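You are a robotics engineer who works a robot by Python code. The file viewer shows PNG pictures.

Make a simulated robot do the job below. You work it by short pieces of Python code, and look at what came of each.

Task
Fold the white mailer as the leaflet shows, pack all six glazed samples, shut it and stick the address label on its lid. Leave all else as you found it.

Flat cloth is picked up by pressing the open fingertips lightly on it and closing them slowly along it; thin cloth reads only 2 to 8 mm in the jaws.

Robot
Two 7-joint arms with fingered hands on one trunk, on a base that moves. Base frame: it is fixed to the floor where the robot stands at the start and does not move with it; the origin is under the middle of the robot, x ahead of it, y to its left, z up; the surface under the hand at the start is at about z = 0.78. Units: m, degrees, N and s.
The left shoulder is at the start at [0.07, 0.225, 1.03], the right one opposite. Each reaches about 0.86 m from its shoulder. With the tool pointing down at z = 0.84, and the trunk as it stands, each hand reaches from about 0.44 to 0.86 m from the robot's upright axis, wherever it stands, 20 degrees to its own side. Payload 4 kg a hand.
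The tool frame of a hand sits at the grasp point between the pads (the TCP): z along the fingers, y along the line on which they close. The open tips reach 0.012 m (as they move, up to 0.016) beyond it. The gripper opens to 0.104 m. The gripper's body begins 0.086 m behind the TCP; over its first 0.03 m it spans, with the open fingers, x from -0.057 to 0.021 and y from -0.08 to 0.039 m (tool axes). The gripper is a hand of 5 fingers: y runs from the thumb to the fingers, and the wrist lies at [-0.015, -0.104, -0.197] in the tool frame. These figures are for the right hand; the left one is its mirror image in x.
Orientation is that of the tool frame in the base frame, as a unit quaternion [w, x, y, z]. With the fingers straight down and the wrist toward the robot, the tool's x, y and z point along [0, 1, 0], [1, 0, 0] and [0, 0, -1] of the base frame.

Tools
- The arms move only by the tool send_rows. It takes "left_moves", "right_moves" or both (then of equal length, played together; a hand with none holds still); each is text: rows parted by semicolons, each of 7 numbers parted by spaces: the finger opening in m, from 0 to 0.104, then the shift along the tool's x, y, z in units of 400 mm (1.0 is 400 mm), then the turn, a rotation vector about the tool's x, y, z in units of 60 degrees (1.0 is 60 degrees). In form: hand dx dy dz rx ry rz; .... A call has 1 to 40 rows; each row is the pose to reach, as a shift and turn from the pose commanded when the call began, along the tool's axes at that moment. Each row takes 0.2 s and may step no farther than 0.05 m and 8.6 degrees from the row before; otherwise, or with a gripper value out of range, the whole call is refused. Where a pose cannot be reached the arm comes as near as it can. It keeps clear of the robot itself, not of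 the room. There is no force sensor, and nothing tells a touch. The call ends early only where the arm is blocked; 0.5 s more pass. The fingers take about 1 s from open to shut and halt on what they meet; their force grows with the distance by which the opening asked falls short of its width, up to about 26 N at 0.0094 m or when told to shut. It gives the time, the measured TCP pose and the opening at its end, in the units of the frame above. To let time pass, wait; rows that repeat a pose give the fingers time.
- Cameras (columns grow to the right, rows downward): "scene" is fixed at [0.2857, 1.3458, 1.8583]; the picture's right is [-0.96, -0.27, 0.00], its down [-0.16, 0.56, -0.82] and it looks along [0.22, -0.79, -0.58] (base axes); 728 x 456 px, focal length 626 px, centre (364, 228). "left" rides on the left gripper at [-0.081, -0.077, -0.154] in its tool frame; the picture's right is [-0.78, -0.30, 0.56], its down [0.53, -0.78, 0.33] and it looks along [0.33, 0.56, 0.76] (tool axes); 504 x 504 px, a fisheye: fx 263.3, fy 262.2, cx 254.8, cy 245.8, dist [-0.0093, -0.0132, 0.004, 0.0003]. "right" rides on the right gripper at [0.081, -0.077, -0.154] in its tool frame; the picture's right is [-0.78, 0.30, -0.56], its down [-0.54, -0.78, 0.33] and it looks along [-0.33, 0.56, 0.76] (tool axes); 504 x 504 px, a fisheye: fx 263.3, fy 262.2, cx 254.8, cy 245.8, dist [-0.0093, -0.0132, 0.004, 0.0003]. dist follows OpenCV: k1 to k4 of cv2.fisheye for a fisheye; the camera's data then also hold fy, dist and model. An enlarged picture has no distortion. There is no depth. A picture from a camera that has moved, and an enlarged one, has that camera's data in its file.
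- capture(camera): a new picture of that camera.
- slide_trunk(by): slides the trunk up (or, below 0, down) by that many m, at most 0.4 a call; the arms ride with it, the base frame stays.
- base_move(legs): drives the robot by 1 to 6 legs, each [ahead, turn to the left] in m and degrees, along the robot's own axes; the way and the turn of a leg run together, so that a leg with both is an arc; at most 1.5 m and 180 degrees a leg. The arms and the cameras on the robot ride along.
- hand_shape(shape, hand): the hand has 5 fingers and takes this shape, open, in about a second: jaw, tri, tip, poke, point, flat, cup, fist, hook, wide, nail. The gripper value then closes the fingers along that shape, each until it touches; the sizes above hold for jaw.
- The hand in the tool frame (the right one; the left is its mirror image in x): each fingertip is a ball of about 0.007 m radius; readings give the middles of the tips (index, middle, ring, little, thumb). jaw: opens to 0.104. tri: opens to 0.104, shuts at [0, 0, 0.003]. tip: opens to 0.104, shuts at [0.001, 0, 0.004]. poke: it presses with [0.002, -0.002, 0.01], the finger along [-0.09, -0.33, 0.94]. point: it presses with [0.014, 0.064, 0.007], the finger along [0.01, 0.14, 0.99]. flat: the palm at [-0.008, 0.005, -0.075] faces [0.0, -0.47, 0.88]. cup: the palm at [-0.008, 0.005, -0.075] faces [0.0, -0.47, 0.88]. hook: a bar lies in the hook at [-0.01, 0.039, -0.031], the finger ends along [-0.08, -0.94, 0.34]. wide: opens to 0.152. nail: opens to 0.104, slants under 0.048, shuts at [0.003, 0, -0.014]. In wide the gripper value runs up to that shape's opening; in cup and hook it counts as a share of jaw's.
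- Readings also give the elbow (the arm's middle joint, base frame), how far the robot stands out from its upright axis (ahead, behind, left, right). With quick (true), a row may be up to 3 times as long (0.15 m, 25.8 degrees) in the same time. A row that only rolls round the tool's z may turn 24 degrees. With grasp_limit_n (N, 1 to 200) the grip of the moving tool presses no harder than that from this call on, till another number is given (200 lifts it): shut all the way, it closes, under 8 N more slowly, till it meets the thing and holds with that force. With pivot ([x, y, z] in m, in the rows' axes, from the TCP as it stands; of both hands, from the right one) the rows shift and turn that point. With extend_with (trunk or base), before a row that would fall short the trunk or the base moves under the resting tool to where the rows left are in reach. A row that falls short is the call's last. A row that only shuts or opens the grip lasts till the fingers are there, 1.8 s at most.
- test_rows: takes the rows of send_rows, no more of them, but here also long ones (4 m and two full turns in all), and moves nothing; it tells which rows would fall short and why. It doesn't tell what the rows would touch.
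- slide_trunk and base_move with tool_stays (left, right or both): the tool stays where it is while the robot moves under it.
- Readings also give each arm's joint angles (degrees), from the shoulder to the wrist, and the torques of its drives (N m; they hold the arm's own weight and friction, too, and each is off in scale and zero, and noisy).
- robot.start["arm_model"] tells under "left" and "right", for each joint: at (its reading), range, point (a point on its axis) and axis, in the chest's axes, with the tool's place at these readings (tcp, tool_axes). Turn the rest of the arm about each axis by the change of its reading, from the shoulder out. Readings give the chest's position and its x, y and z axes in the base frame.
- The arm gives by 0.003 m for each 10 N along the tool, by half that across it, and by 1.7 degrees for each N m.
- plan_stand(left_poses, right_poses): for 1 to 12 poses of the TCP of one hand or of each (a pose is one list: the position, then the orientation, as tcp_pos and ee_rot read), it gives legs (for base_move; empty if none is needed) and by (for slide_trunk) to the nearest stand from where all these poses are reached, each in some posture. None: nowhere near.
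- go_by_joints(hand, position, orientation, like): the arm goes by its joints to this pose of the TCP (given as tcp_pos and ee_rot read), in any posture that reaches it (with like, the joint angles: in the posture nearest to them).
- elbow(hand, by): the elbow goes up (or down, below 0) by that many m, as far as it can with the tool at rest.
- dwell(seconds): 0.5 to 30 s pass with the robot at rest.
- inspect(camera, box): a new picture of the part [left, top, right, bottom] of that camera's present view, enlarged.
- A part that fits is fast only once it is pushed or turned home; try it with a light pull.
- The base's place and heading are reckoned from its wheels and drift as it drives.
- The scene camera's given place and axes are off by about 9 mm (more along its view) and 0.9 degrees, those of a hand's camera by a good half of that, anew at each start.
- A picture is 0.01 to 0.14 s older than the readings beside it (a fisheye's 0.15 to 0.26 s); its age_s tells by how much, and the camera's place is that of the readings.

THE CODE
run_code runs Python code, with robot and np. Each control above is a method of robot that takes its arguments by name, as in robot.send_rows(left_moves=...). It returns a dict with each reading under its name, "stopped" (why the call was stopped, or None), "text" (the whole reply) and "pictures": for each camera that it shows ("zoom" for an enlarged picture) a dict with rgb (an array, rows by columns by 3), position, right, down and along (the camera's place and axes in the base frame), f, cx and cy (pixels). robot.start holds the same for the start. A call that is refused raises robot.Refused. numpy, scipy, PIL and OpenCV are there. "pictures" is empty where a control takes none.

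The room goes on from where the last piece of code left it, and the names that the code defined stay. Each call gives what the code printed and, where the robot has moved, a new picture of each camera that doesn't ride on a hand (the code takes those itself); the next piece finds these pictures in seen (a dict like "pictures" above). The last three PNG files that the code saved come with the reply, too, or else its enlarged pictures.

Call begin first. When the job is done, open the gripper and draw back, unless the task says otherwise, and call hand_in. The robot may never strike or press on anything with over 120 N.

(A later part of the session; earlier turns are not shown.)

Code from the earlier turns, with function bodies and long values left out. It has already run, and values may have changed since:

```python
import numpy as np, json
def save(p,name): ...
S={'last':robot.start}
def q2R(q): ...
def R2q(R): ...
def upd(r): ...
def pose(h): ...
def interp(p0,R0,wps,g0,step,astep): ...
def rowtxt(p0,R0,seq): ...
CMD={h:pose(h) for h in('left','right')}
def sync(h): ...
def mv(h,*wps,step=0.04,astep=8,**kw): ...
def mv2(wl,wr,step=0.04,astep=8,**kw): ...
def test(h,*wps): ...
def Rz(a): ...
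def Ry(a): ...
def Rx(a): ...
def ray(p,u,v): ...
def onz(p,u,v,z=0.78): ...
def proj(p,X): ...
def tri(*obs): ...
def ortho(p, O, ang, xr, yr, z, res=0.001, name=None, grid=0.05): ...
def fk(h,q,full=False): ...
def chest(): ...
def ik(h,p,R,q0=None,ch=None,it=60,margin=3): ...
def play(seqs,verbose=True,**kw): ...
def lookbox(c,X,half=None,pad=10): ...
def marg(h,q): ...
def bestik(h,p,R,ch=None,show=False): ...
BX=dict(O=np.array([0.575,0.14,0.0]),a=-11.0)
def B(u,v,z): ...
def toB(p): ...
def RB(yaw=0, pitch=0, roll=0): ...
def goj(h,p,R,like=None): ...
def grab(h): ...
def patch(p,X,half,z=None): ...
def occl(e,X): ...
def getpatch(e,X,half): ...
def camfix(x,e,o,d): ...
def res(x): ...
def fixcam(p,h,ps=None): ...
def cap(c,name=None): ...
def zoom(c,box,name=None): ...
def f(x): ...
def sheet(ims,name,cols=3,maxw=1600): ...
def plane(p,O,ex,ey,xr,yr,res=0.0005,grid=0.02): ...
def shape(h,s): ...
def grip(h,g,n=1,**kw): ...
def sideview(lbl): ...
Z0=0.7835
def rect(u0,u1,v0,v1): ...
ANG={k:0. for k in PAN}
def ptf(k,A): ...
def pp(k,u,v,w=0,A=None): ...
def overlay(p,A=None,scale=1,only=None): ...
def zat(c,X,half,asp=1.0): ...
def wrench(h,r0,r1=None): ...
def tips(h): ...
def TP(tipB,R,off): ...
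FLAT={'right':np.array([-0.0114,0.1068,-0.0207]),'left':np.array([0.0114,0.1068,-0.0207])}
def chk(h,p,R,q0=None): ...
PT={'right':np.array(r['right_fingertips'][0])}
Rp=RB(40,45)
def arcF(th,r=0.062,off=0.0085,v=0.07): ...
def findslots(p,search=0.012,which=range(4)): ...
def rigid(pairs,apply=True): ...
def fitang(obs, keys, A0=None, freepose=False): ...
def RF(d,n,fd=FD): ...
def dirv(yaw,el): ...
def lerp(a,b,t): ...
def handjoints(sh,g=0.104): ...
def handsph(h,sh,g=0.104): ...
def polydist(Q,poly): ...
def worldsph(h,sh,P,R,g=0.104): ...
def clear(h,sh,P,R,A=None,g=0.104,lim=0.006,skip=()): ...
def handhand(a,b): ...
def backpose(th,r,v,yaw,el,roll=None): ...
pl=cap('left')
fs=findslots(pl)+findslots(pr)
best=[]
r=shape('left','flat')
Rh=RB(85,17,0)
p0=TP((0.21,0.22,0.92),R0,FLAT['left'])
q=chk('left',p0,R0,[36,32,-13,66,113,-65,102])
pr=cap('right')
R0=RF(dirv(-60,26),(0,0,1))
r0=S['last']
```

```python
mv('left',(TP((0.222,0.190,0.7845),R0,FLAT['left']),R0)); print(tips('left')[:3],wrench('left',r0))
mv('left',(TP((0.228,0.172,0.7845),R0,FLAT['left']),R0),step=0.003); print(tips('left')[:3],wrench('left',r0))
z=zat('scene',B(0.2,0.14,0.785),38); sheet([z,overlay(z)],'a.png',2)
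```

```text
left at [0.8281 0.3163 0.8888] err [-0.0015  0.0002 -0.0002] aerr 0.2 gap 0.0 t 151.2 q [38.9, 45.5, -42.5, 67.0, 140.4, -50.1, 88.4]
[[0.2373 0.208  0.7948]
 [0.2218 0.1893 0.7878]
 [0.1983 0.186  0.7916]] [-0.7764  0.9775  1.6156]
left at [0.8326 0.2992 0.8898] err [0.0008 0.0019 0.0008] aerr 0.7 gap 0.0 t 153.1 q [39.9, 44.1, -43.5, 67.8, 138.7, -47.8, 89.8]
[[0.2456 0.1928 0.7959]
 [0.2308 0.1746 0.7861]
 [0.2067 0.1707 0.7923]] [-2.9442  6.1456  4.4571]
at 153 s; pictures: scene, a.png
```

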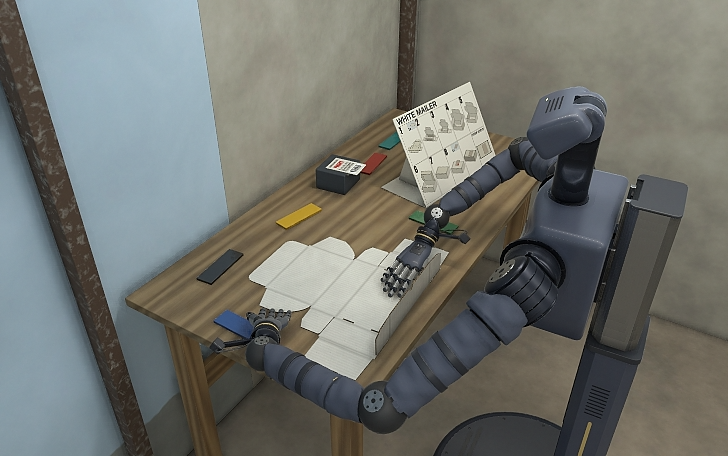

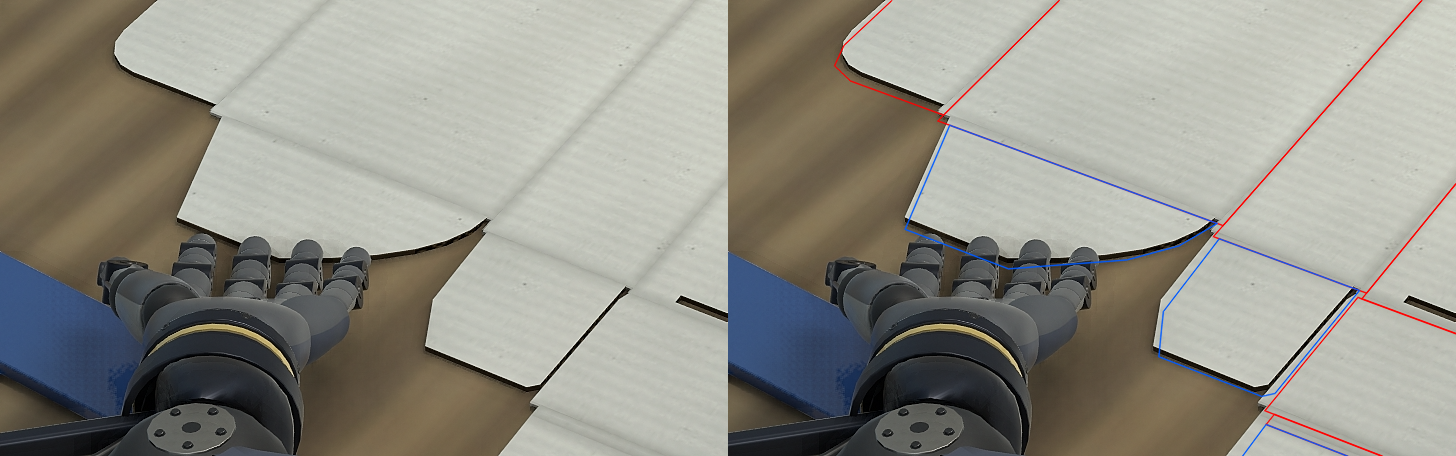

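```python
mv('left',(TP((0.228,0.170,0.803),R0,FLAT['left']),R0),step=0.002); print(tips('left')[:3],wrench('left',r0))
z=zat('scene',B(0.2,0.14,0.785),38); sheet([z,overlay(z)],'a.png',2)
```

```text
left at [0.8322 0.2968 0.9039] err [ 0.0008  0.0015 -0.0036] aerr 0.8 gap 0.0 t 155.6 q [40.8, 45.4, -43.8, 70.3, 137.9, -46.8, 92.5]
[[0.2458 0.1899 0.8103]
 [0.2284 0.1735 0.7988]
 [0.2065 0.1686 0.8063]] [-1.3963  4.0988 -1.0452]
at 156 s; pictures: scene, a.png
```

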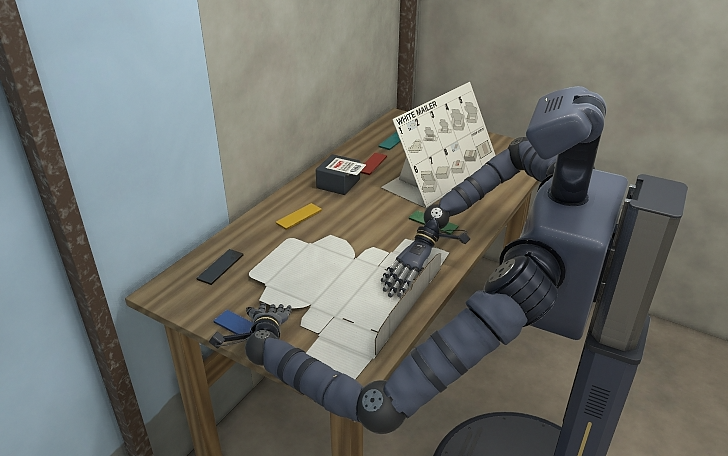

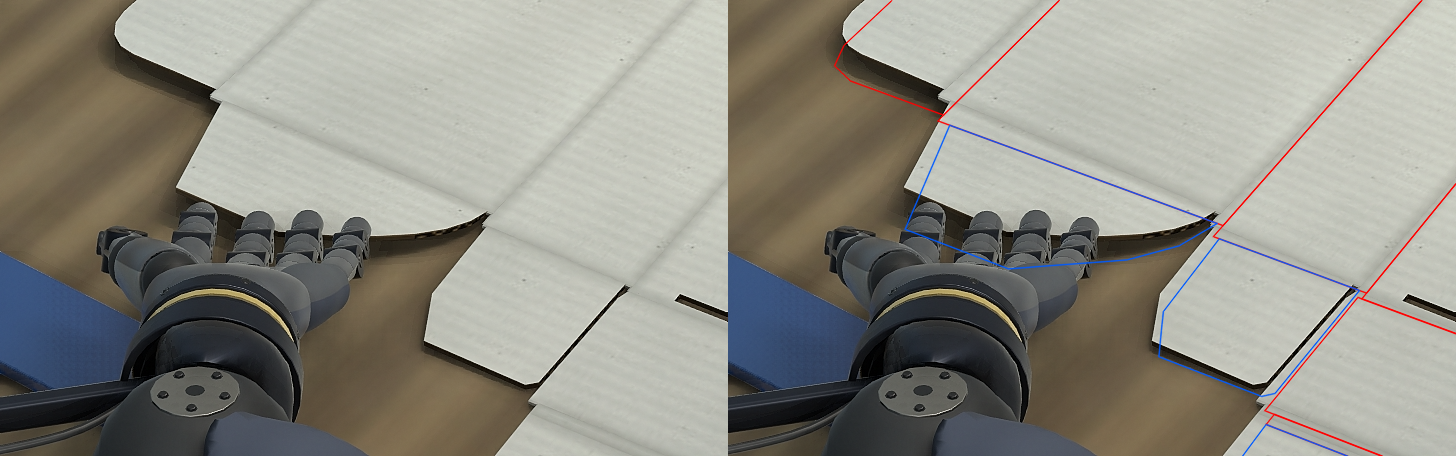

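```python
def fl(t,yaw,el,n=(0,0,1),h='left'):
    R=RF(dirv(yaw,el),n); return (TP(t,R,FLAT[h]),R)
mv('left',fl((0.228,0.167,0.818),-60,19),fl((0.227,0.163,0.833),-60,10),fl((0.225,0.158,0.846),-60,2),step=0.004,astep=2); print(tips('left')[:3],wrench('left',r0))
z=zat('scene',B(0.2,0.14,0.82),42); sheet([z,cap('left')],'a.png',2)
```

```text
left at [0.8153 0.322  0.9266] err [ 0.0018 -0.     -0.0025] aerr 0.6 gap 0.0 t 158.7 q [27.8, 30.2, -15.5, 62.3, 141.1, -63.4, 78.4]
[[0.2422 0.1795 0.8507]
 [0.2266 0.1592 0.8442]
 [0.2036 0.1569 0.8466]] [ 3.155   4.7438 -2.7615]
at 159 s; pictures: scene, a.png
```

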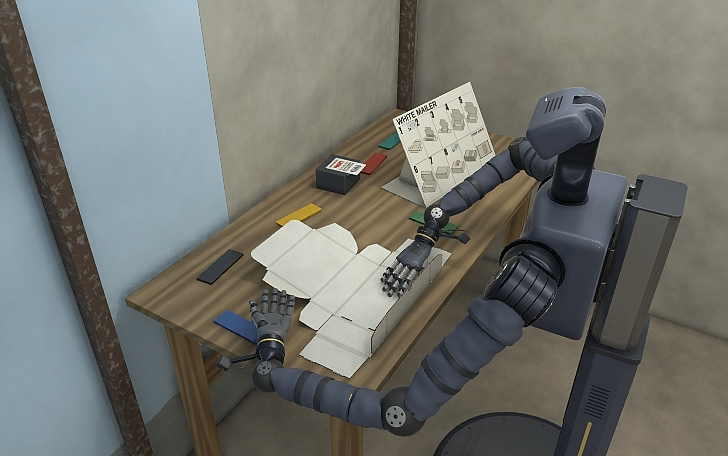

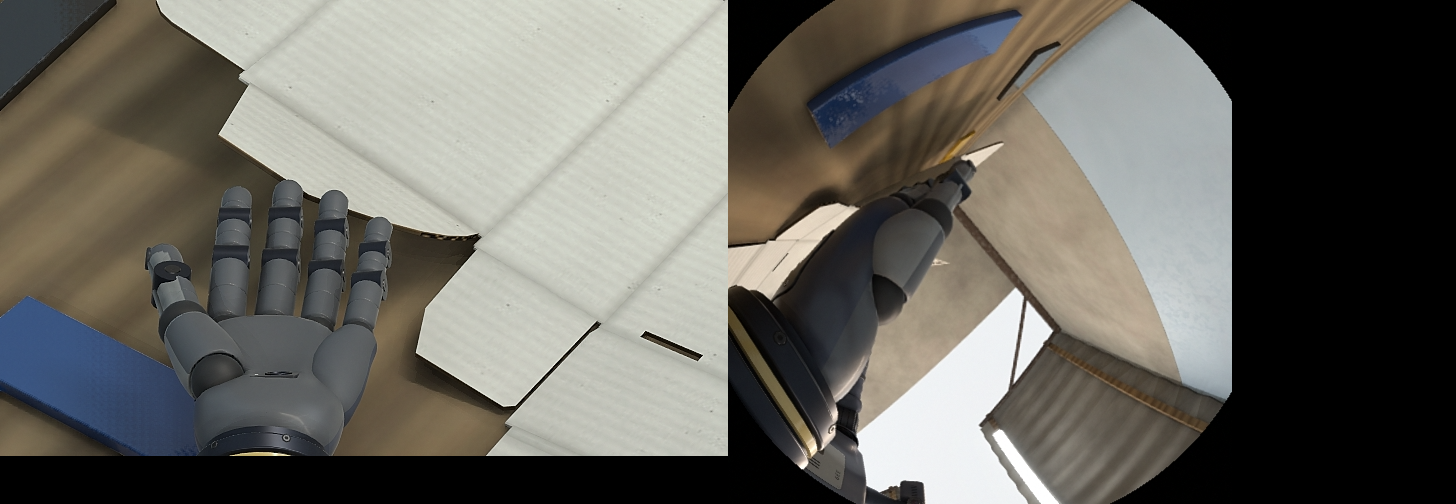

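```python
mv('left',fl((0.219,0.155,0.866),-62,0,Ry(-10)@[0,0,1]),fl((0.207,0.149,0.895),-65,-4,Ry(-22)@[0,0,1]),fl((0.195,0.143,0.915),-68,-8,Ry(-30)@[0,0,1]),step=0.005,astep=2.5); print(tips('left')[:3],wrench('left',r0))
z=zat('scene',B(0.17,0.08,0.84),60); sheet([z,cap('left')],'a.png',2)
```

```text
left at [0.7503 0.3185 0.9788] err [-0.0002 -0.0014 -0.002 ] aerr 0.3 gap 0.0 t 162.6 q [30.0, 27.4, -10.5, 62.2, 141.2, -80.7, 57.1]
[[0.2068 0.1603 0.9271]
 [0.1942 0.1407 0.9152]
 [0.1725 0.1423 0.9045]] [ 2.2172  5.1622 -0.6597]
at 163 s; pictures: scene, a.png
```

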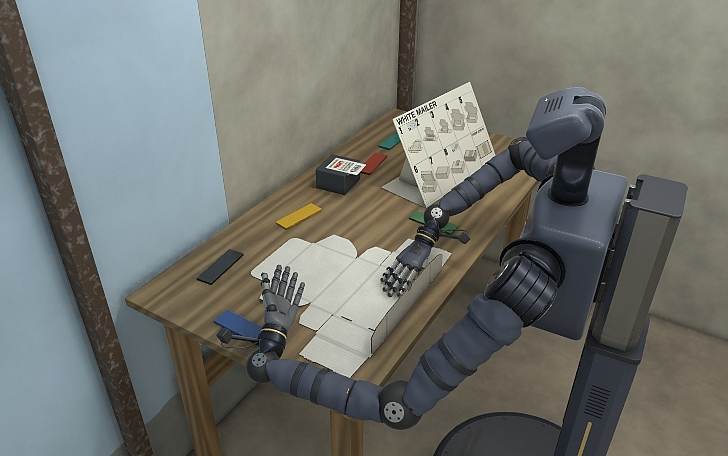

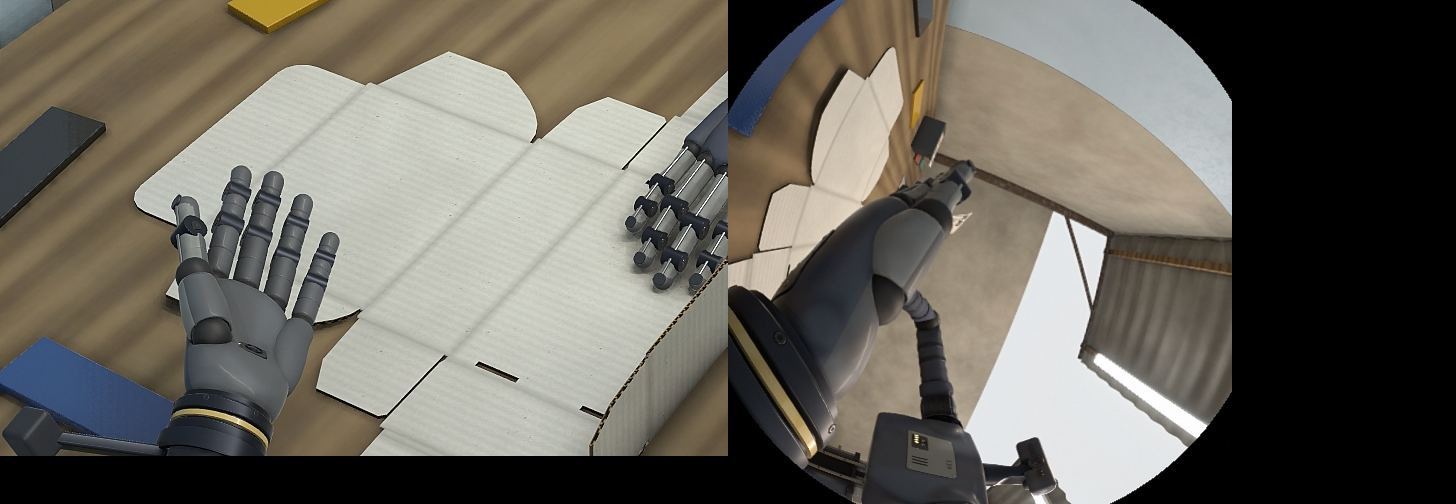

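```python
mv('left',fl((0.15,0.27,0.90),-60,15),step=0.03)
upd(robot.dwell(seconds=0.5))
z=zat('scene',B(0.15,0.05,0.79),75); pl=zat('left',B(0.2,0.14,0.79),90)
ortho(z,BX['O'],BX['a'],(-0.12,0.42),(-0.25,0.30),0.784,0.0007,'b.png',0.02)
sheet([z,pl],'a.png',2)
```

```text
left at [0.7684 0.4284 0.9951] err [-0.0007  0.001  -0.0017] aerr 0.1 gap 0.0 t 164.1 q [17.3, 54.1, -9.0, 82.0, 142.9, -61.4, 95.4]
at 165 s; pictures: scene, b.png, a.png
```

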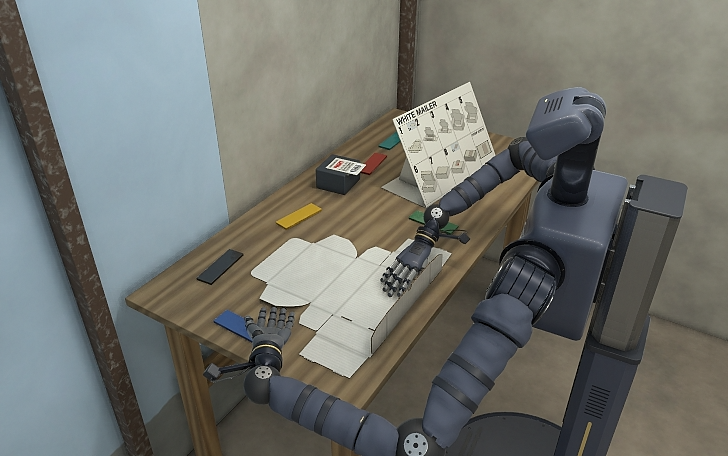

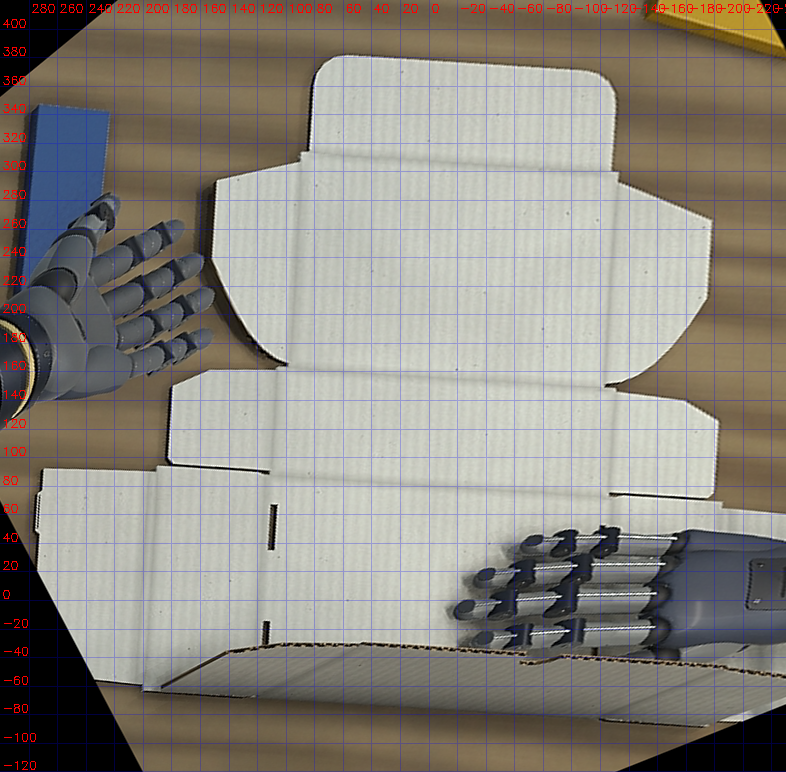

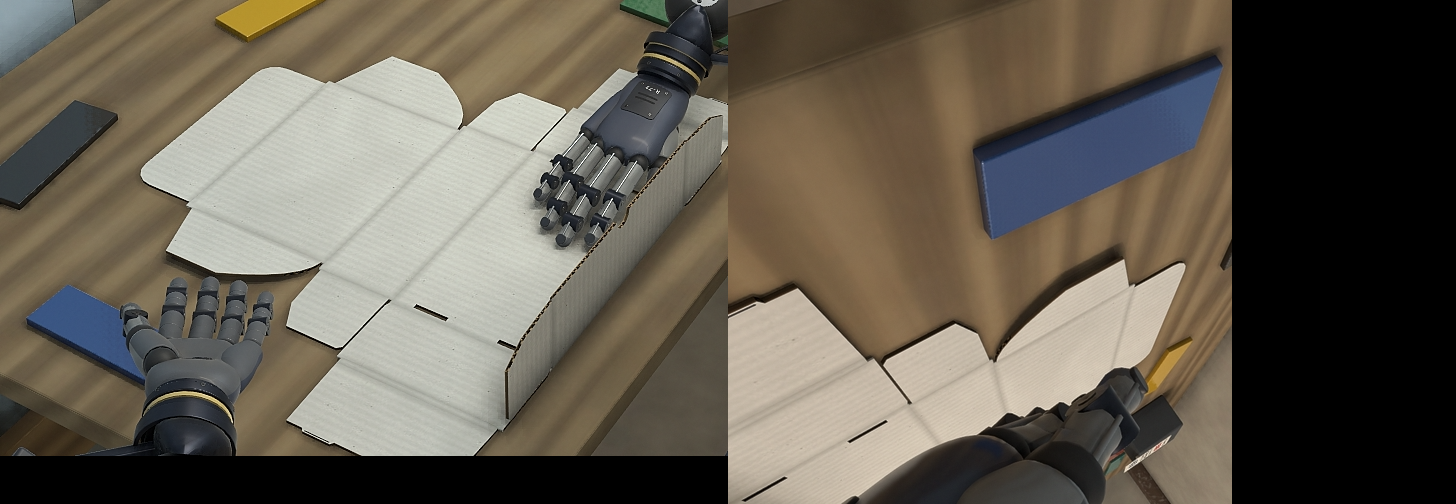

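```python
o2=lambda px,py:np.array([0.42-py*0.0007,0.30-px*0.0007])
rigid([((.304,.1105),o2(301,152)),((.304,-.1105),o2(617,173)),((.0405,.116),o2(273,527)),((.153,.118),o2(277,367)),((.153,-.118),o2(616,389)),((.274,-.1765),o2(712,220)),((.071,.279),o2(43,469))])
A=fitang([(z,(166,251),'dL',(274,176.5,1.5)),(pl,(1121-728,258),'dL',(274,176.5,1.5))],['dL'])
print(toB(tri((z,166,251),(pl,1121-728,258))[0])); ANG.update(A)
sheet([overlay(z),overlay(pl)],'a.png',2); print(tips('right'))
```

```text
n 7 shift mm [ 3.0767 -3.5222] turn -3.56 resid mm 1.7
{'dL': np.float64(2.5)} [] res [3.  5.1]
[0.2749 0.172  0.7853]
[[-0.0341 -0.0267  0.7895]
 [-0.0108 -0.0174  0.7866]
 [ 0.0102 -0.0267  0.7876]
 [ 0.0327 -0.0519  0.7927]
 [-0.064  -0.07    0.7974]]
at 165 s; pictures: a.png
```

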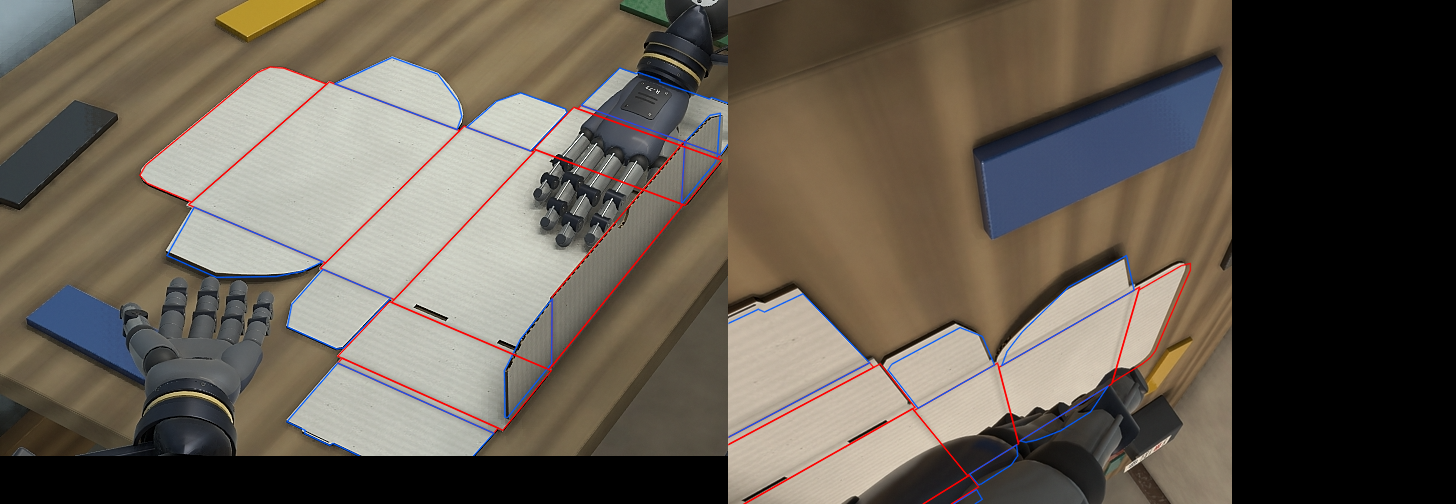

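```python
def fr(t,yaw,pit,roll=0):
    R=RB(yaw,pit,roll); return (TP(t,R,FLAT['right']),R)
for a in (fr((0.22,0.03,0.79),55,0),): chk('right',*a); print(clear('right','flat',*a))
chk('left',*fl((0.245,0.185,0.787),-68,24))
mv('right',fr((-0.01,-0.02,0.83),85,15),fr((0.03,-0.02,0.88),75,5),fr((0.225,0.03,0.83),55,0),fr((0.225,0.03,0.80),55,0))
r0=S['last']; mv('right',fr((0.225,0.03,0.781),55,0),step=0.005); print(tips('right'),wrench('right',r0))
mv('left',fl((0.243,0.2,0.83),-68,24),fl((0.243,0.193,0.80),-68,24),fl((0.243,0.193,0.786),-68,24),step=0.02); r0=S['last']
mv('left',fl((0.245,0.179,0.786),-68,24),step=0.003); print(tips('left')[:3],wrench('left',r0))
sheet([zat('scene',B(0.22,0.14,0.80),38),zat('right',B(0.24,0.17,0.79),70)],'a.png',2)
```

```text
right [  86.   29. -112.   84.   83.  -29.    9.] e 0.000 a 0.0 marg 35 elbow [-0.0587 -0.3794  1.0923] wrist [ 0.1018 -0.1451  0.9665]
{'table': ('midD', 2), 'lid': ('midD', -2)}
left [ 53.  24. -21.  30. 115. -82.  82.] e 0.000 a 0.0 marg 28 elbow [-0.1457  0.3355  0.9509] wrist [0.1454 0.422  0.8856]
right at [0.7117 0.0482 0.7777] err [ 0.0012 -0.0006 -0.0016] aerr 0.4 gap 0.0 t 167.1 q [91.9, 26.4, -119.4, 83.1, 91.2, -25.2, 7.0]
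right at [0.7129 0.0482 0.7635] err [ 0.0024 -0.0006  0.0032] aerr 1.0 gap 0.0 t 168.3 q [89.9, 26.0, -120.5, 81.8, 89.6, -22.0, 7.2]
[[ 0.2032  0.0348  0.79  ]
 [ 0.227   0.0322  0.7884]
 [ 0.2397  0.0098  0.7902]
 [ 0.2456 -0.0208  0.8006]
 [ 0.1562  0.019   0.8114]] [ 0.0112 -0.086   5.4231]
left at [0.8671 0.2962 0.8888] err [-0.0001  0.0002 -0.0006] aerr 0.3 gap 0.0 t 171.3 q [54.5, 25.7, -30.1, 26.9, 123.6, -80.8, 78.9]
left at [0.8672 0.2837 0.8892] err [ 0.0017  0.0018 -0.0002] aerr 0.5 gap 0.0 t 172.7 q [53.2, 25.5, -30.0, 30.4, 123.0, -78.5, 80.6]
[[0.2652 0.1966 0.7973]
 [0.2474 0.1809 0.7875]
 [0.2255 0.1804 0.793 ]] [-0.7187  2.4126  1.2591]
at 173 s; pictures: scene, a.png
```

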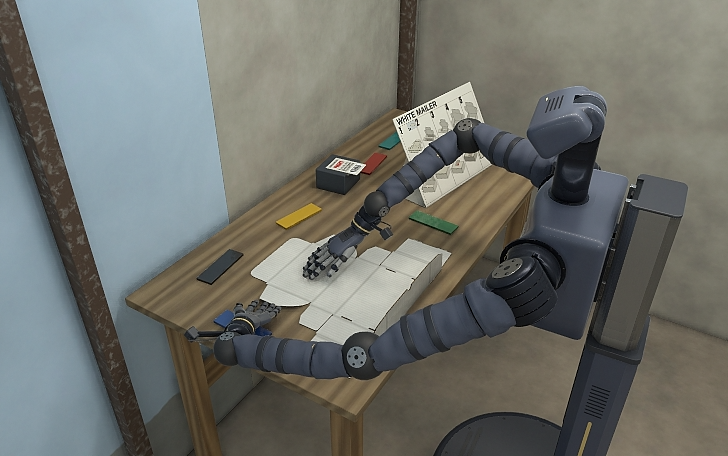

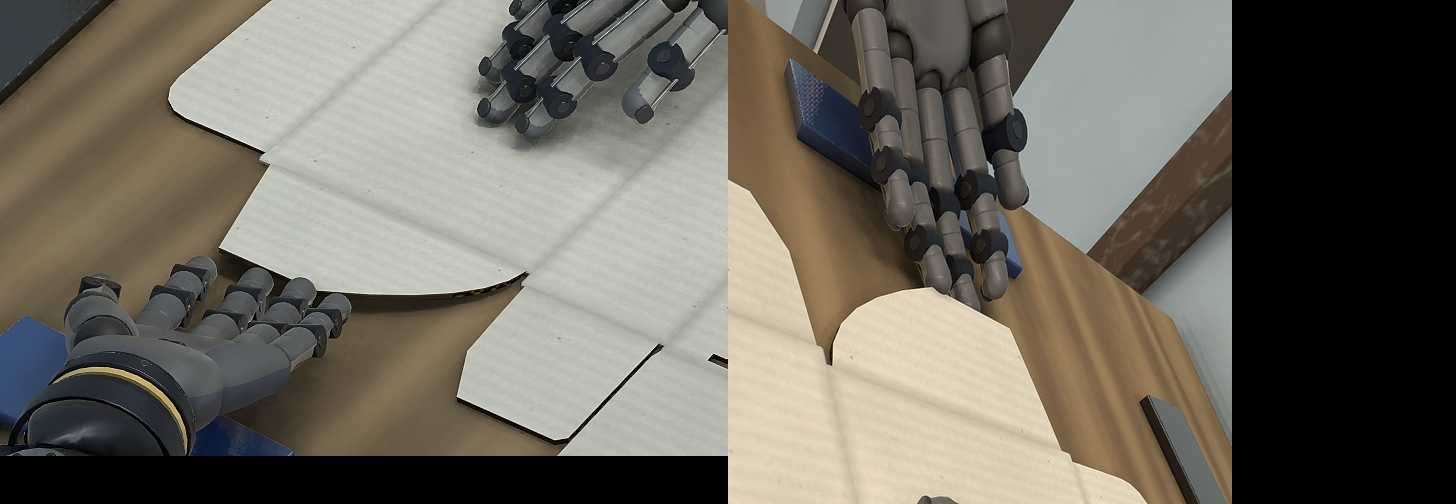

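```python
w=[fl((0.245,0.110+0.0665*np.cos(np.radians(a)),Z0+0.0675*np.sin(np.radians(a))),-68,max(5,24-(a-3)*0.6)) for a in range(5,51,3)]
mv('left',*w,step=0.005,astep=3); print(tips('left')[:3],wrench('left',r0))
sheet([zat('scene',B(0.22,0.14,0.80),38),zat('right',B(0.24,0.15,0.81),70)],'a.png',2)
```

```text
left at [0.856  0.2911 0.9204] err [ 0.0011  0.0029 -0.0015] aerr 0.5 gap 0.0 t 177.3 q [51.0, 14.1, 13.9, 24.7, 98.0, -92.8, 77.3]
[[0.2624 0.1755 0.8372]
 [0.2455 0.1563 0.8353]
 [0.2232 0.1562 0.8356]] [-0.442   5.3676 -0.4761]
at 177 s; pictures: scene, a.png
```

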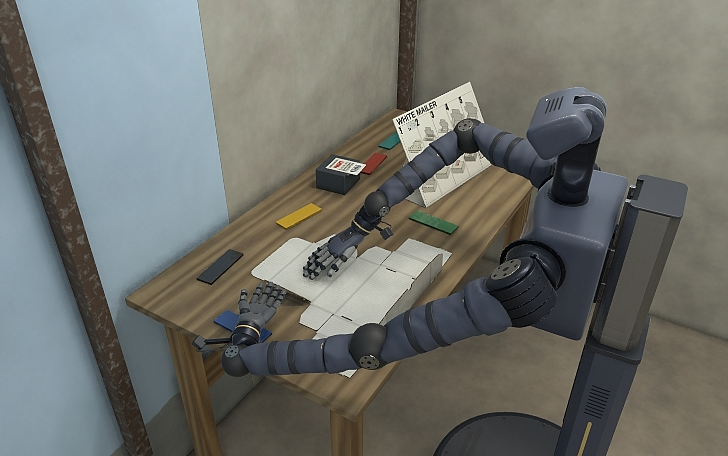

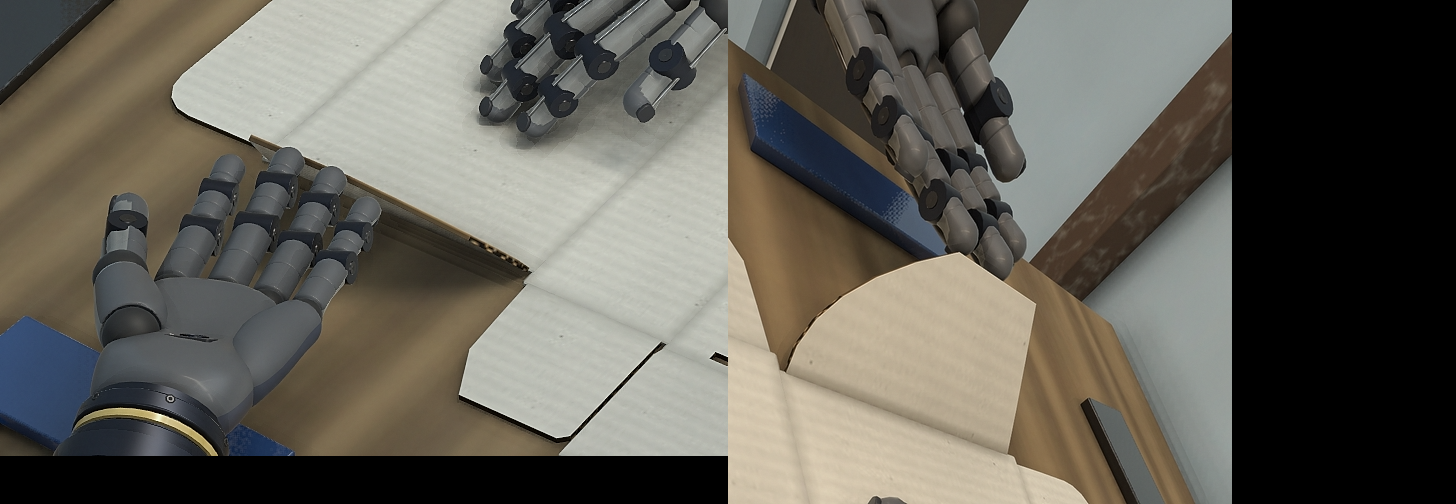

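```python
mv('left',fl((0.243,0.172,0.826),-68,8),fl((0.238,0.198,0.815),-66,15),step=0.005,astep=3)
zr=zat('right',B(0.24,0.15,0.81),70)
mv('right',fr((0.225,0.03,0.83),55,0),fr((0.03,-0.02,0.88),75,5),fr((-0.008,0.0,0.83),85,15),fr((-0.008,0.0,0.80),85,17))
mv('right',fr((-0.008,0.0,0.778),85,17),step=0.006)
zs=zat('scene',B(0.12,0.1,0.80),60)
sheet([overlay(zs,dict(ANG,dL=22)),overlay(zr,dict(ANG,dL=22))],'a.png',2)
```

```text
left at [0.8596 0.3179 0.9105] err [-0.0005  0.     -0.0013] aerr 0.3 gap 0.0 t 179.4 q [48.6, 17.9, 11.4, 32.0, 93.9, -91.1, 82.9]
right at [0.5253 0.0543 0.7455] err [ 0.0021  0.     -0.0035] aerr 0.1 gap 0.0961 t 182.5 q [70.2, 54.0, -106.2, 109.8, 117.8, -19.2, -61.2]
right at [0.5253 0.056  0.7323] err [0.0021 0.0017 0.0053] aerr 1.7 gap 0.0 t 183.8 q [64.3, 53.7, -101.9, 107.5, 120.6, -19.5, -67.3]
at 184 s; pictures: scene, a.png
```

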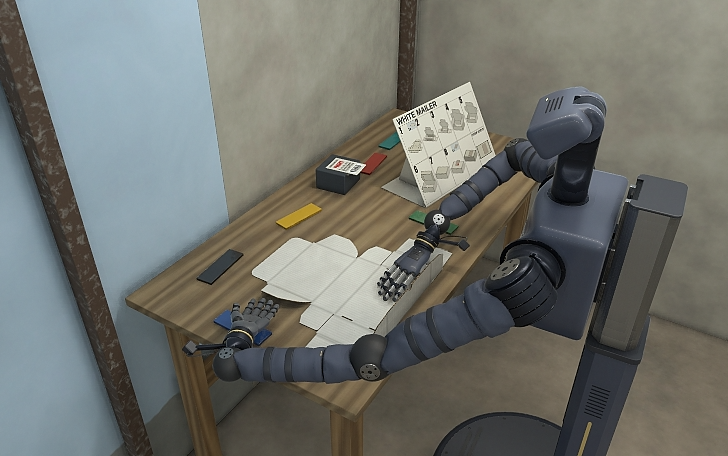

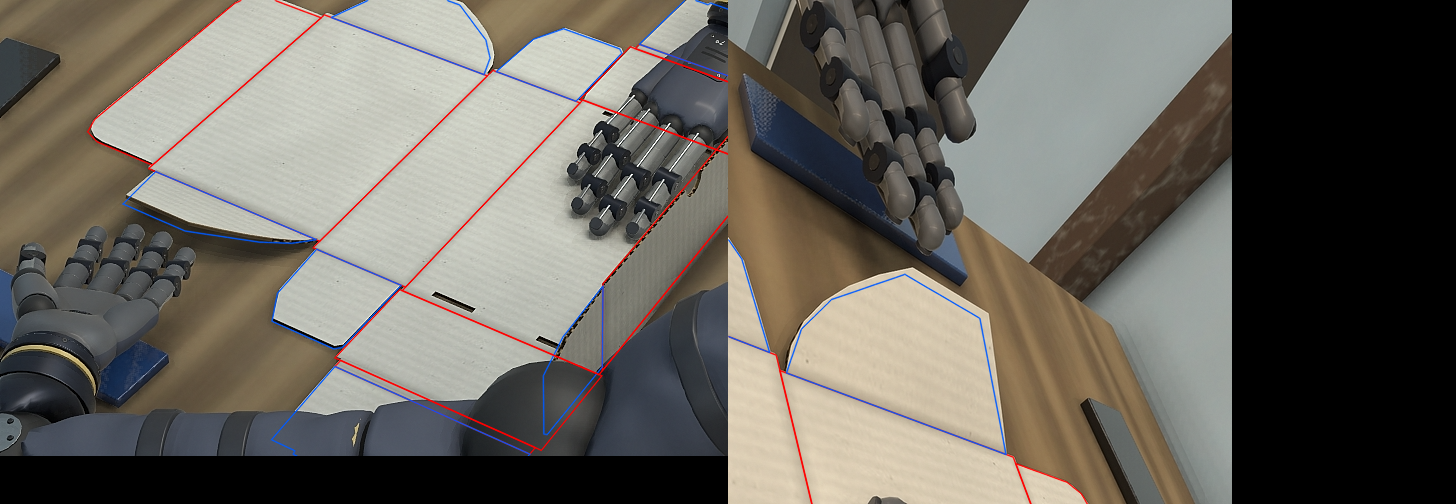

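```python
ANG['dL']=26
nz=lambda a:Ry(-a)@[0,0,1]
def bp(th,r,v,yaw,el,roll=None):
    Q=Ry(-th); t=Q@np.array([r,v,-0.0085])+[0.0765,0,Z0]
    return fl(t,yaw,el,nz(th if roll is None else roll))
PATH=[(0,fl((0.243,0.195,0.792),-68,17,nz(6))),(0,fl((0.243,0.155,0.79),-68,17,nz(6))),(7,fl((0.24,0.148,0.822),-68,7,nz(15))),(18,fl((0.232,0.122,0.84),-68,0,nz(26))),(28,bp(28,0.155,0.09,-70,0,36)),(45,bp(45,0.13,0.065,-80,0,50)),(70,bp(70,0.105,0.05,-94,0,72)),(90,bp(90,0.095,0.045,-99,0))]
q=S['last']['left_joint angles']
for th,(p,R) in PATH:
    q=chk('left',p,R,q); print('    ',th,clear('left','flat',p,R,dict(ANG,back=th)))
test('left',*[w for _,w in PATH])
```

```text
left [ 61.  19.   4.   7.  94. -94.  64.] e 0.001 a 0.1 marg 5 elbow [-0.117   0.3217  0.9854] wrist [0.1401 0.4416 0.8587]
     0 {'table': ('midD', 4)}
left [ 49.  16.   3.  30.  98. -88.  75.] e 0.000 a 0.0 marg 27 elbow [-0.1442  0.3015  0.9275] wrist [0.1409 0.402  0.8563]
     0 {'table': ('midD', 2), 'dL': ('ringD', 1)}
left [ 49.  16.   4.  26. 105. -94.  63.] e 0.000 a 0.0 marg 21 elbow [-0.1424  0.3     0.9291] wrist [0.1371 0.4027 0.8407]
     7 {'dL': ('ringD', -9)}
left [ 45.  13.   4.  31. 111. -95.  54.] e 0.000 a 0.0 marg 20 elbow [-0.1535  0.287   0.9093] wrist [0.1314 0.3779 0.8253]
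     18 {'table': ('wrist', 0), 'lid': ('midD', 5), 'dL': ('midD', -8)}
left [ 41.  13.  -1.  42. 113. -93.  49.] e 0.000 a 0.0 marg 22 elbow [-0.1695  0.2805  0.89  ] wrist [0.1281 0.3501 0.8348]
     28 {'lid': ('idxD', -7), 'dL': ('idxD', -7)}
left [ 42.  16. -12.  46. 120. -99.  37.] e 0.000 a 0.0 marg 16 elbow [-0.1703  0.2962  0.8958] wrist [0.1352 0.3372 0.8573]
     45 {'back': ('litM', -4), 'lid': ('idxM', -10), 'eBL': ('litM', -1), 'dL': ('thM', -10)}
left [  48.   21.  -33.   43.  130. -109.   12.] e 0.000 a 0.0 marg 6 elbow [-0.1538  0.3167  0.9246] wrist [0.1521 0.3234 0.8714]
     70 {'back': ('litD', -2), 'lid': ('thD', -7), 'eBL': ('litP', 0), 'dL': ('thD', -8)}
left [  48.   25.  -42.   49.  133. -108.   -7.] e 0.000 a 0.0 marg 7 elbow [-0.1632  0.3363  0.9268] wrist [0.1422 0.3143 0.8749]
     90 {'back': ('ringD', -2), 'lid': ('ringD', -2), 'eBL': ('litP', 6), 'dL': ('thD', -1)}
every row is in reach
left fingertips at the last pose, as now bent (base frame): [[0.671, 0.171, 0.9], [0.667, 0.16, 0.878], [0.671, 0.169, 0.856], [0.677, 0.193, 0.833], [0.684, 0.214, 0.928]]
at 184 s; pictures: scene
```

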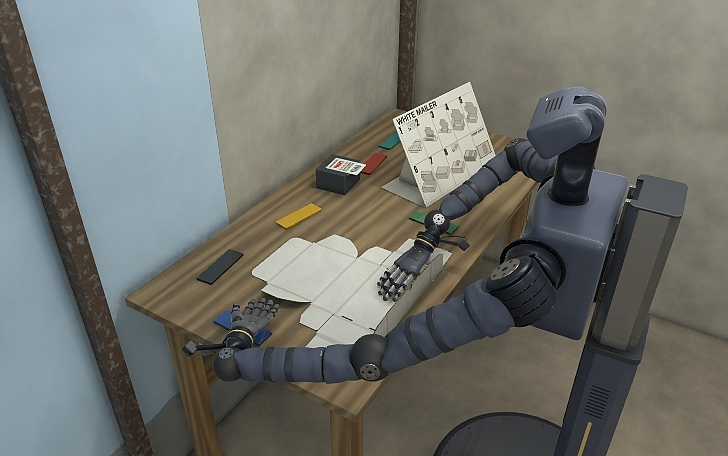

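```python
r0=S['last']
mv('left',fl((0.24,0.192,0.792),-64,18,nz(6)),fl((0.243,0.152,0.79),-67,17,nz(6)),step=0.006,astep=3)
z1=zat('scene',B(0.2,0.12,0.80),45)
mv('left',fl((0.24,0.146,0.822),-68,10,nz(15)),fl((0.232,0.122,0.84),-68,6,nz(26)),step=0.006,astep=3); print(wrench('left',r0))
sheet([z1,zat('scene',B(0.2,0.12,0.80),45)],'a.png',2)
```

```text
left at [0.8458 0.2651 0.8882] err [-0.0002 -0.0023 -0.001 ] aerr 0.5 gap 0.0 t 186.7 q [47.0, 14.6, 6.4, 33.6, 94.2, -87.7, 76.4]
left at [0.8012 0.2575 0.9234] err [ 0.0015  0.001  -0.0018] aerr 0.8 gap 0.0 t 189.6 q [43.7, 11.7, 10.1, 40.0, 99.0, -94.0, 60.1]
[1.7345 5.7405 0.1398]
at 190 s; pictures: scene, a.png
```

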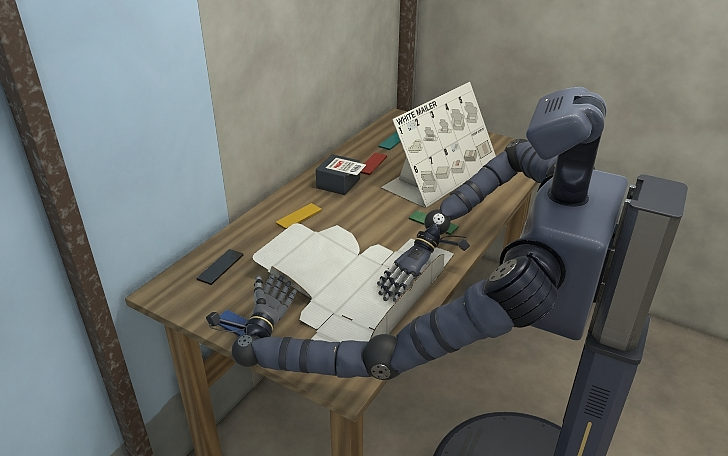

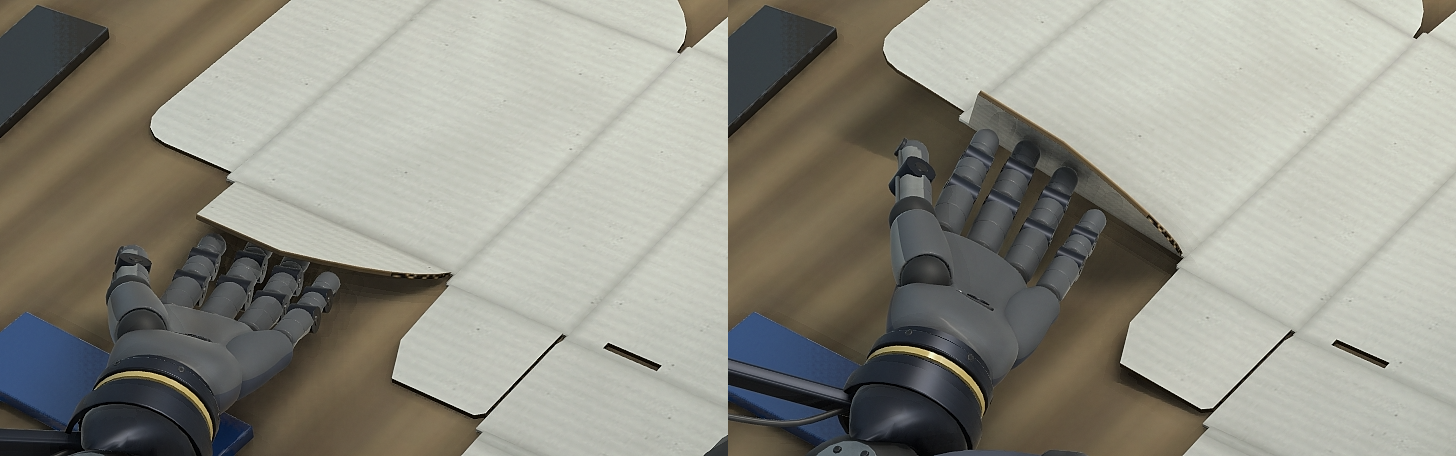

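```python
def bq(a,r,v,yaw,el,roll): return fl((0.0765+r*np.cos(np.radians(a)),v,Z0+r*np.sin(np.radians(a))),yaw,el,nz(roll))
mv('left',bq(24,0.165,0.127,-69,5,30),*[bq(a,0.165-(a-24)*0.0001,0.127,-69-(a-24)*0.25,5-(a-24)*0.1,a+5) for a in range(28,69,5)],step=0.008,astep=3); print(wrench('left',r0))
z=zat('scene',B(0.1,0.05,0.87),75); sheet([z,overlay(z,dict(ANG,back=50,lid=12,dL=55))],'a.png',2)
```

```text
left at [0.6741 0.3048 0.9668] err [ 0.0009  0.0006 -0.001 ] aerr 0.5 gap 0.0 t 194.2 q [37.1, 22.7, -2.8, 62.5, 117.3, -105.6, 28.6]
[-1.1899 -2.7525  2.671 ]
at 194 s; pictures: scene, a.png
```

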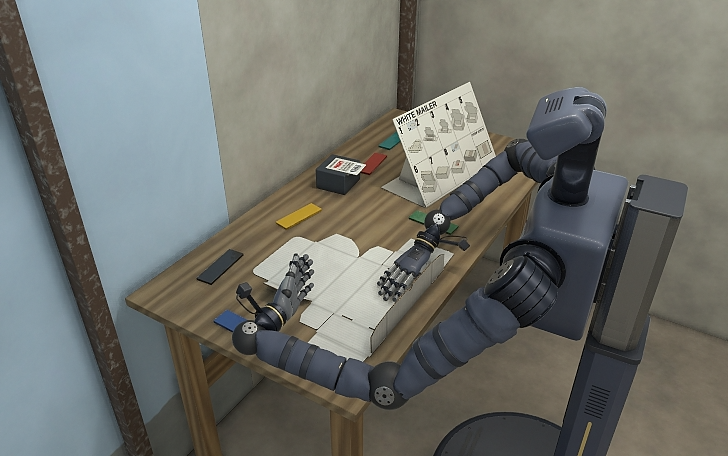

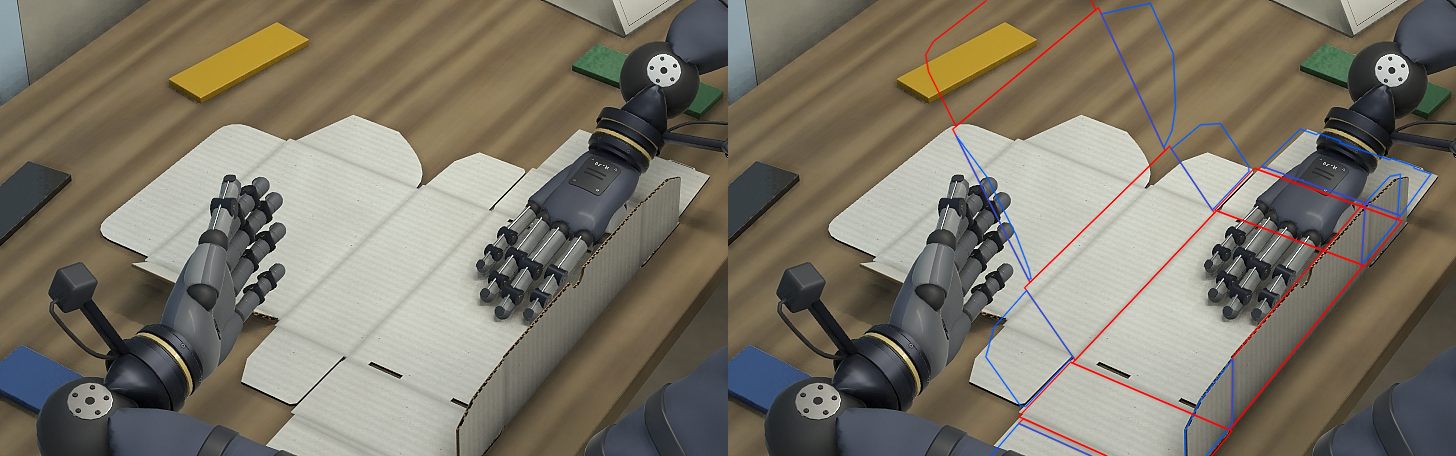

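```python
def RT(zd,yd):
    z=np.array(zd,float);z/=np.linalg.norm(z); y=np.array(yd,float); y-=z*(y@z); y/=np.linalg.norm(y)
    return Rz(BX['a'])@np.stack([np.cross(y,z),y,z],1)
def dustgrip(phi,d,u,tw,s=1):
    o=np.array([0,s*np.cos(np.radians(phi)),np.sin(np.radians(phi))]); n=np.array([0,-s*np.sin(np.radians(phi)),np.cos(np.radians(phi))])
    z=-o*np.cos(np.radians(tw))+np.array([1,0,0])*np.sin(np.radians(tw))
    return np.array([u,s*0.110,Z0])+o*d, RT(z,n)
mv('left',(CMD['left'][0]+Rz(BX['a'])@[0,0.06,0.0],None))
shape('left','jaw')
t,R=dustgrip(55,0.17,0.2,35); o=bestik('left',B(*t),R,show=True)
t2,R2=dustgrip(55,0.04,0.24,35); bestik('left',B(*t2),R2,show=True)
for a in(40,75):
    Q=Rz(BX['a'])@Ry(-a)@Rz(-BX['a']); H=B(0.0765,0,Z0); print(a); bestik('left',H+Q@(B(*t2)-H),Q@R2,show=True)
```

```text
left at [0.689  0.3617 0.9678] err [ 0.     -0.0004 -0.    ] aerr 0.4 gap 0.0 t 195.1 q [41.3, 30.2, -8.6, 52.7, 124.4, -109.8, 23.1]
   51 [ 44.  36. -24.  72. -67.  64.  84.] [0.4812 0.5738 0.9376]
   48 [ 42.  34. -18.  72. 108. -67. -95.] [0.4803 0.5615 0.9274]
   47 [ 42.  32. -16.  72. 107. -68. -94.] [0.48   0.5564 0.9237]
   47 [ 42.  32. -16.  72. 106. -68. -94.] [0.48   0.556  0.9234]
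   47 [ 42.  32. -16.  72. 106. -68. -94.] [0.48   0.5553 0.9229]
   43 [ 46.  40. -32.  72. 121. -59. -98.] [0.4831 0.5903 0.9547]
   12 [  99.   47. -129.   72. -152.  -48. -147.] [0.5235 0.609  1.1434]
   47 [  45.   24.  -32.   53.  116.  -58. -113.] [0.4974 0.5028 0.9176]
   45 [ 44.  22. -27.  53. -69.  60.  68.] [0.4945 0.4946 0.9113]
   43 [  43.   20.  -23.   53.  107.  -61. -111.] [0.4923 0.4878 0.9068]
   43 [  43.   20.  -22.   53.  106.  -62. -111.] [0.4914 0.4846 0.9049]
   42 [  43.   19.  -21.   53.  105.  -63. -111.] [0.4909 0.4826 0.9038]
   42 [  43.   19.  -21.   53.  104.  -63. -111.] [0.4907 0.4821 0.9035]
   17 [  81.   31. -122.   53. -146.  -48. -155.] [0.5586 0.5242 1.0638]
40
   61 [ 52.  49. -70.  83.   8.  39.  -6.] [0.4771 0.6233 0.9843]
   61 [ 53.  49. -71.  83.   9.  39.  -7.] [0.478  0.6237 0.9864]
   61 [ 59.  50. -81.  83.  20.  40. -14.] [0.4878 0.6254 1.0077]
   58 [ 64.  51. -89.  83.  27.  42. -19.] [0.4953 0.6248 1.0241]
   45 [ 25.  22. -10.  83. -63.  57.  38.] [0.4165 0.519  0.8514]
   33 [  24.   15.   -1.   83.  106.  -65. -139.] [0.4104 0.4809 0.8379]
75
   50 [ 13.  33. -17.  94. -32.  58. -13.] [0.3635 0.5822 0.8519]
   50 [ 14.  36. -21.  94. -27.  56. -17.] [0.3693 0.5947 0.8621]
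   50 [ 16.  38. -24.  94. -23.  55. -20.] [0.3741 0.6037 0.8705]
   50 [ 19.  44. -33.  94. -13.  53. -27.] [0.3879 0.6241 0.8941]
   40 [ 11.  17.   1.  94. -53.  70.   1.] [0.3434 0.5063 0.814 ]
   22 [  64.   57.  -99.   94. -142.  -61.  115.] [0.472  0.6538 1.0308]
   3 [  15.   -6.   23.   94.  103.  -92. -169.] [0.3457 0.383  0.8084]
at 196 s; pictures: scene
```

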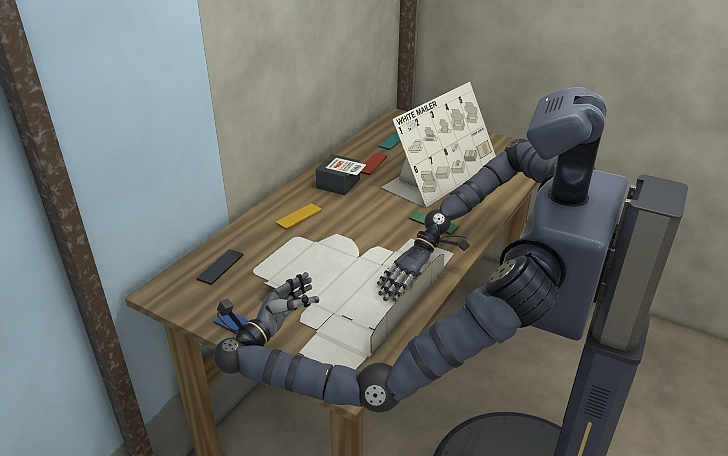

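```python
for phi,tw in((55,35),(60,25),(70,25)):
    t2,R2=dustgrip(phi,0.04,0.24,tw); q=[45,24,-32,53,-69,60,68]
    for a in(0,25,50,75,90):
        Q=Rz(BX['a'])@Ry(-a)@Rz(-BX['a']); H=B(0.0765,0,Z0); p=H+Q@(B(*t2)-H); q,e,_,pts=ik('left',p,Q@R2,q)
        print(phi,tw,a,np.round(q),round(e,3),toB(pts[3]),clear('left','jaw',p,Q@R2,dict(ANG,back=a,dL=phi),g=0.0,lim=0.02,skip=('dL',)))
t,R=dustgrip(60,0.17,0.2,25)
goj('left',B(*t),R,ik('left',B(*t),R,[44,36,-24,72,-67,64,84])[0]); upd(robot.dwell(seconds=0.5))
pl=cap('left'); zs=zat('scene',B(0.1,0.05,0.80),75)
ortho(pl,BX['O'],BX['a'],(-0.12,0.42),(-0.25,0.30),0.784,0.0007,'b.png',0.02); sheet([overlay(pl,scale=1.5),overlay(zs)],'a.png',2)
```

```text
55 35 0 [ 45.  23. -30.  53. -66.  58.  68.] 0.0 [-0.1706  0.3285  0.9154] {}
55 35 25 [ 33.  27. -22.  74. -61.  53.  49.] 0.0 [-0.2218  0.3459  0.8814] {}
55 35 50 [ 21.  25. -11.  87. -55.  56.  25.] 0.0 [-0.2739  0.3379  0.8475] {'table': ('cam', 18), 'iL': ('cam', 14)}
55 35 75 [ 11.  21.  -4.  94. -48.  66.  -3.] 0.0 [-0.322   0.3171  0.8219] {'table': ('cam', -4), 'iL': ('cam', -8)}
55 35 90 [  6.  21.  -3.  94. -43.  74. -21.] 0.0 [-0.3449  0.3142  0.8163] {'table': ('cam', -19), 'spL': ('cam', 16), 'iL': ('cam', -23)}
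60 25 0 [ 54.  22. -37.  45. -69.  66.  74.] 0.0 [-0.1393  0.3217  0.9501] {}
60 25 25 [ 40.  31. -30.  74. -67.  54.  63.] 0.0 [-0.2021  0.3669  0.9125] {}
60 25 50 [ 25.  33. -19.  93. -62.  49.  41.] 0.0 [-0.2678  0.3773  0.8752] {}
60 25 75 [  9.  28.  -7. 103. -55.  54.  10.] 0.0 [-0.3359  0.3516  0.8355] {'iL': ('cam', 19)}
60 25 90 [  2.  24.  -2. 104. -50.  62. -10.] 0.0 [-0.371   0.3294  0.8198] {'table': ('cam', -1), 'iL': ('cam', -4)}
70 25 0 [ 56.  24. -44.  52. -76.  62.  83.] 0.0 [-0.137   0.3307  0.9609] {}
70 25 25 [ 43.  35. -38.  83. -78.  46.  76.] 0.0 [-0.2018  0.3866  0.9309] {}
70 25 50 [ 26.  40. -27. 102. -73.  33.  53.] 0.0 [-0.2745  0.407   0.8967] {}
70 25 75 [  5.  31. -10. 112. -61.  38.  12.] 0.0 [-0.3586  0.3629  0.8384] {}
70 25 90 [ -4.  22.  -3. 112. -54.  50. -12.] 0.0 [-0.4017  0.3177  0.8142] {'table': ('cam', -1), 'spL': ('cam', 15), 'iL': ('cam', -4)}
left [0.1996 0.1953 0.9303] [54.2, 36.4, -33.4, 65.9, -67.3, 70.6, 91.0] 201.3
at 202 s; pictures: scene, b.png, a.png
```

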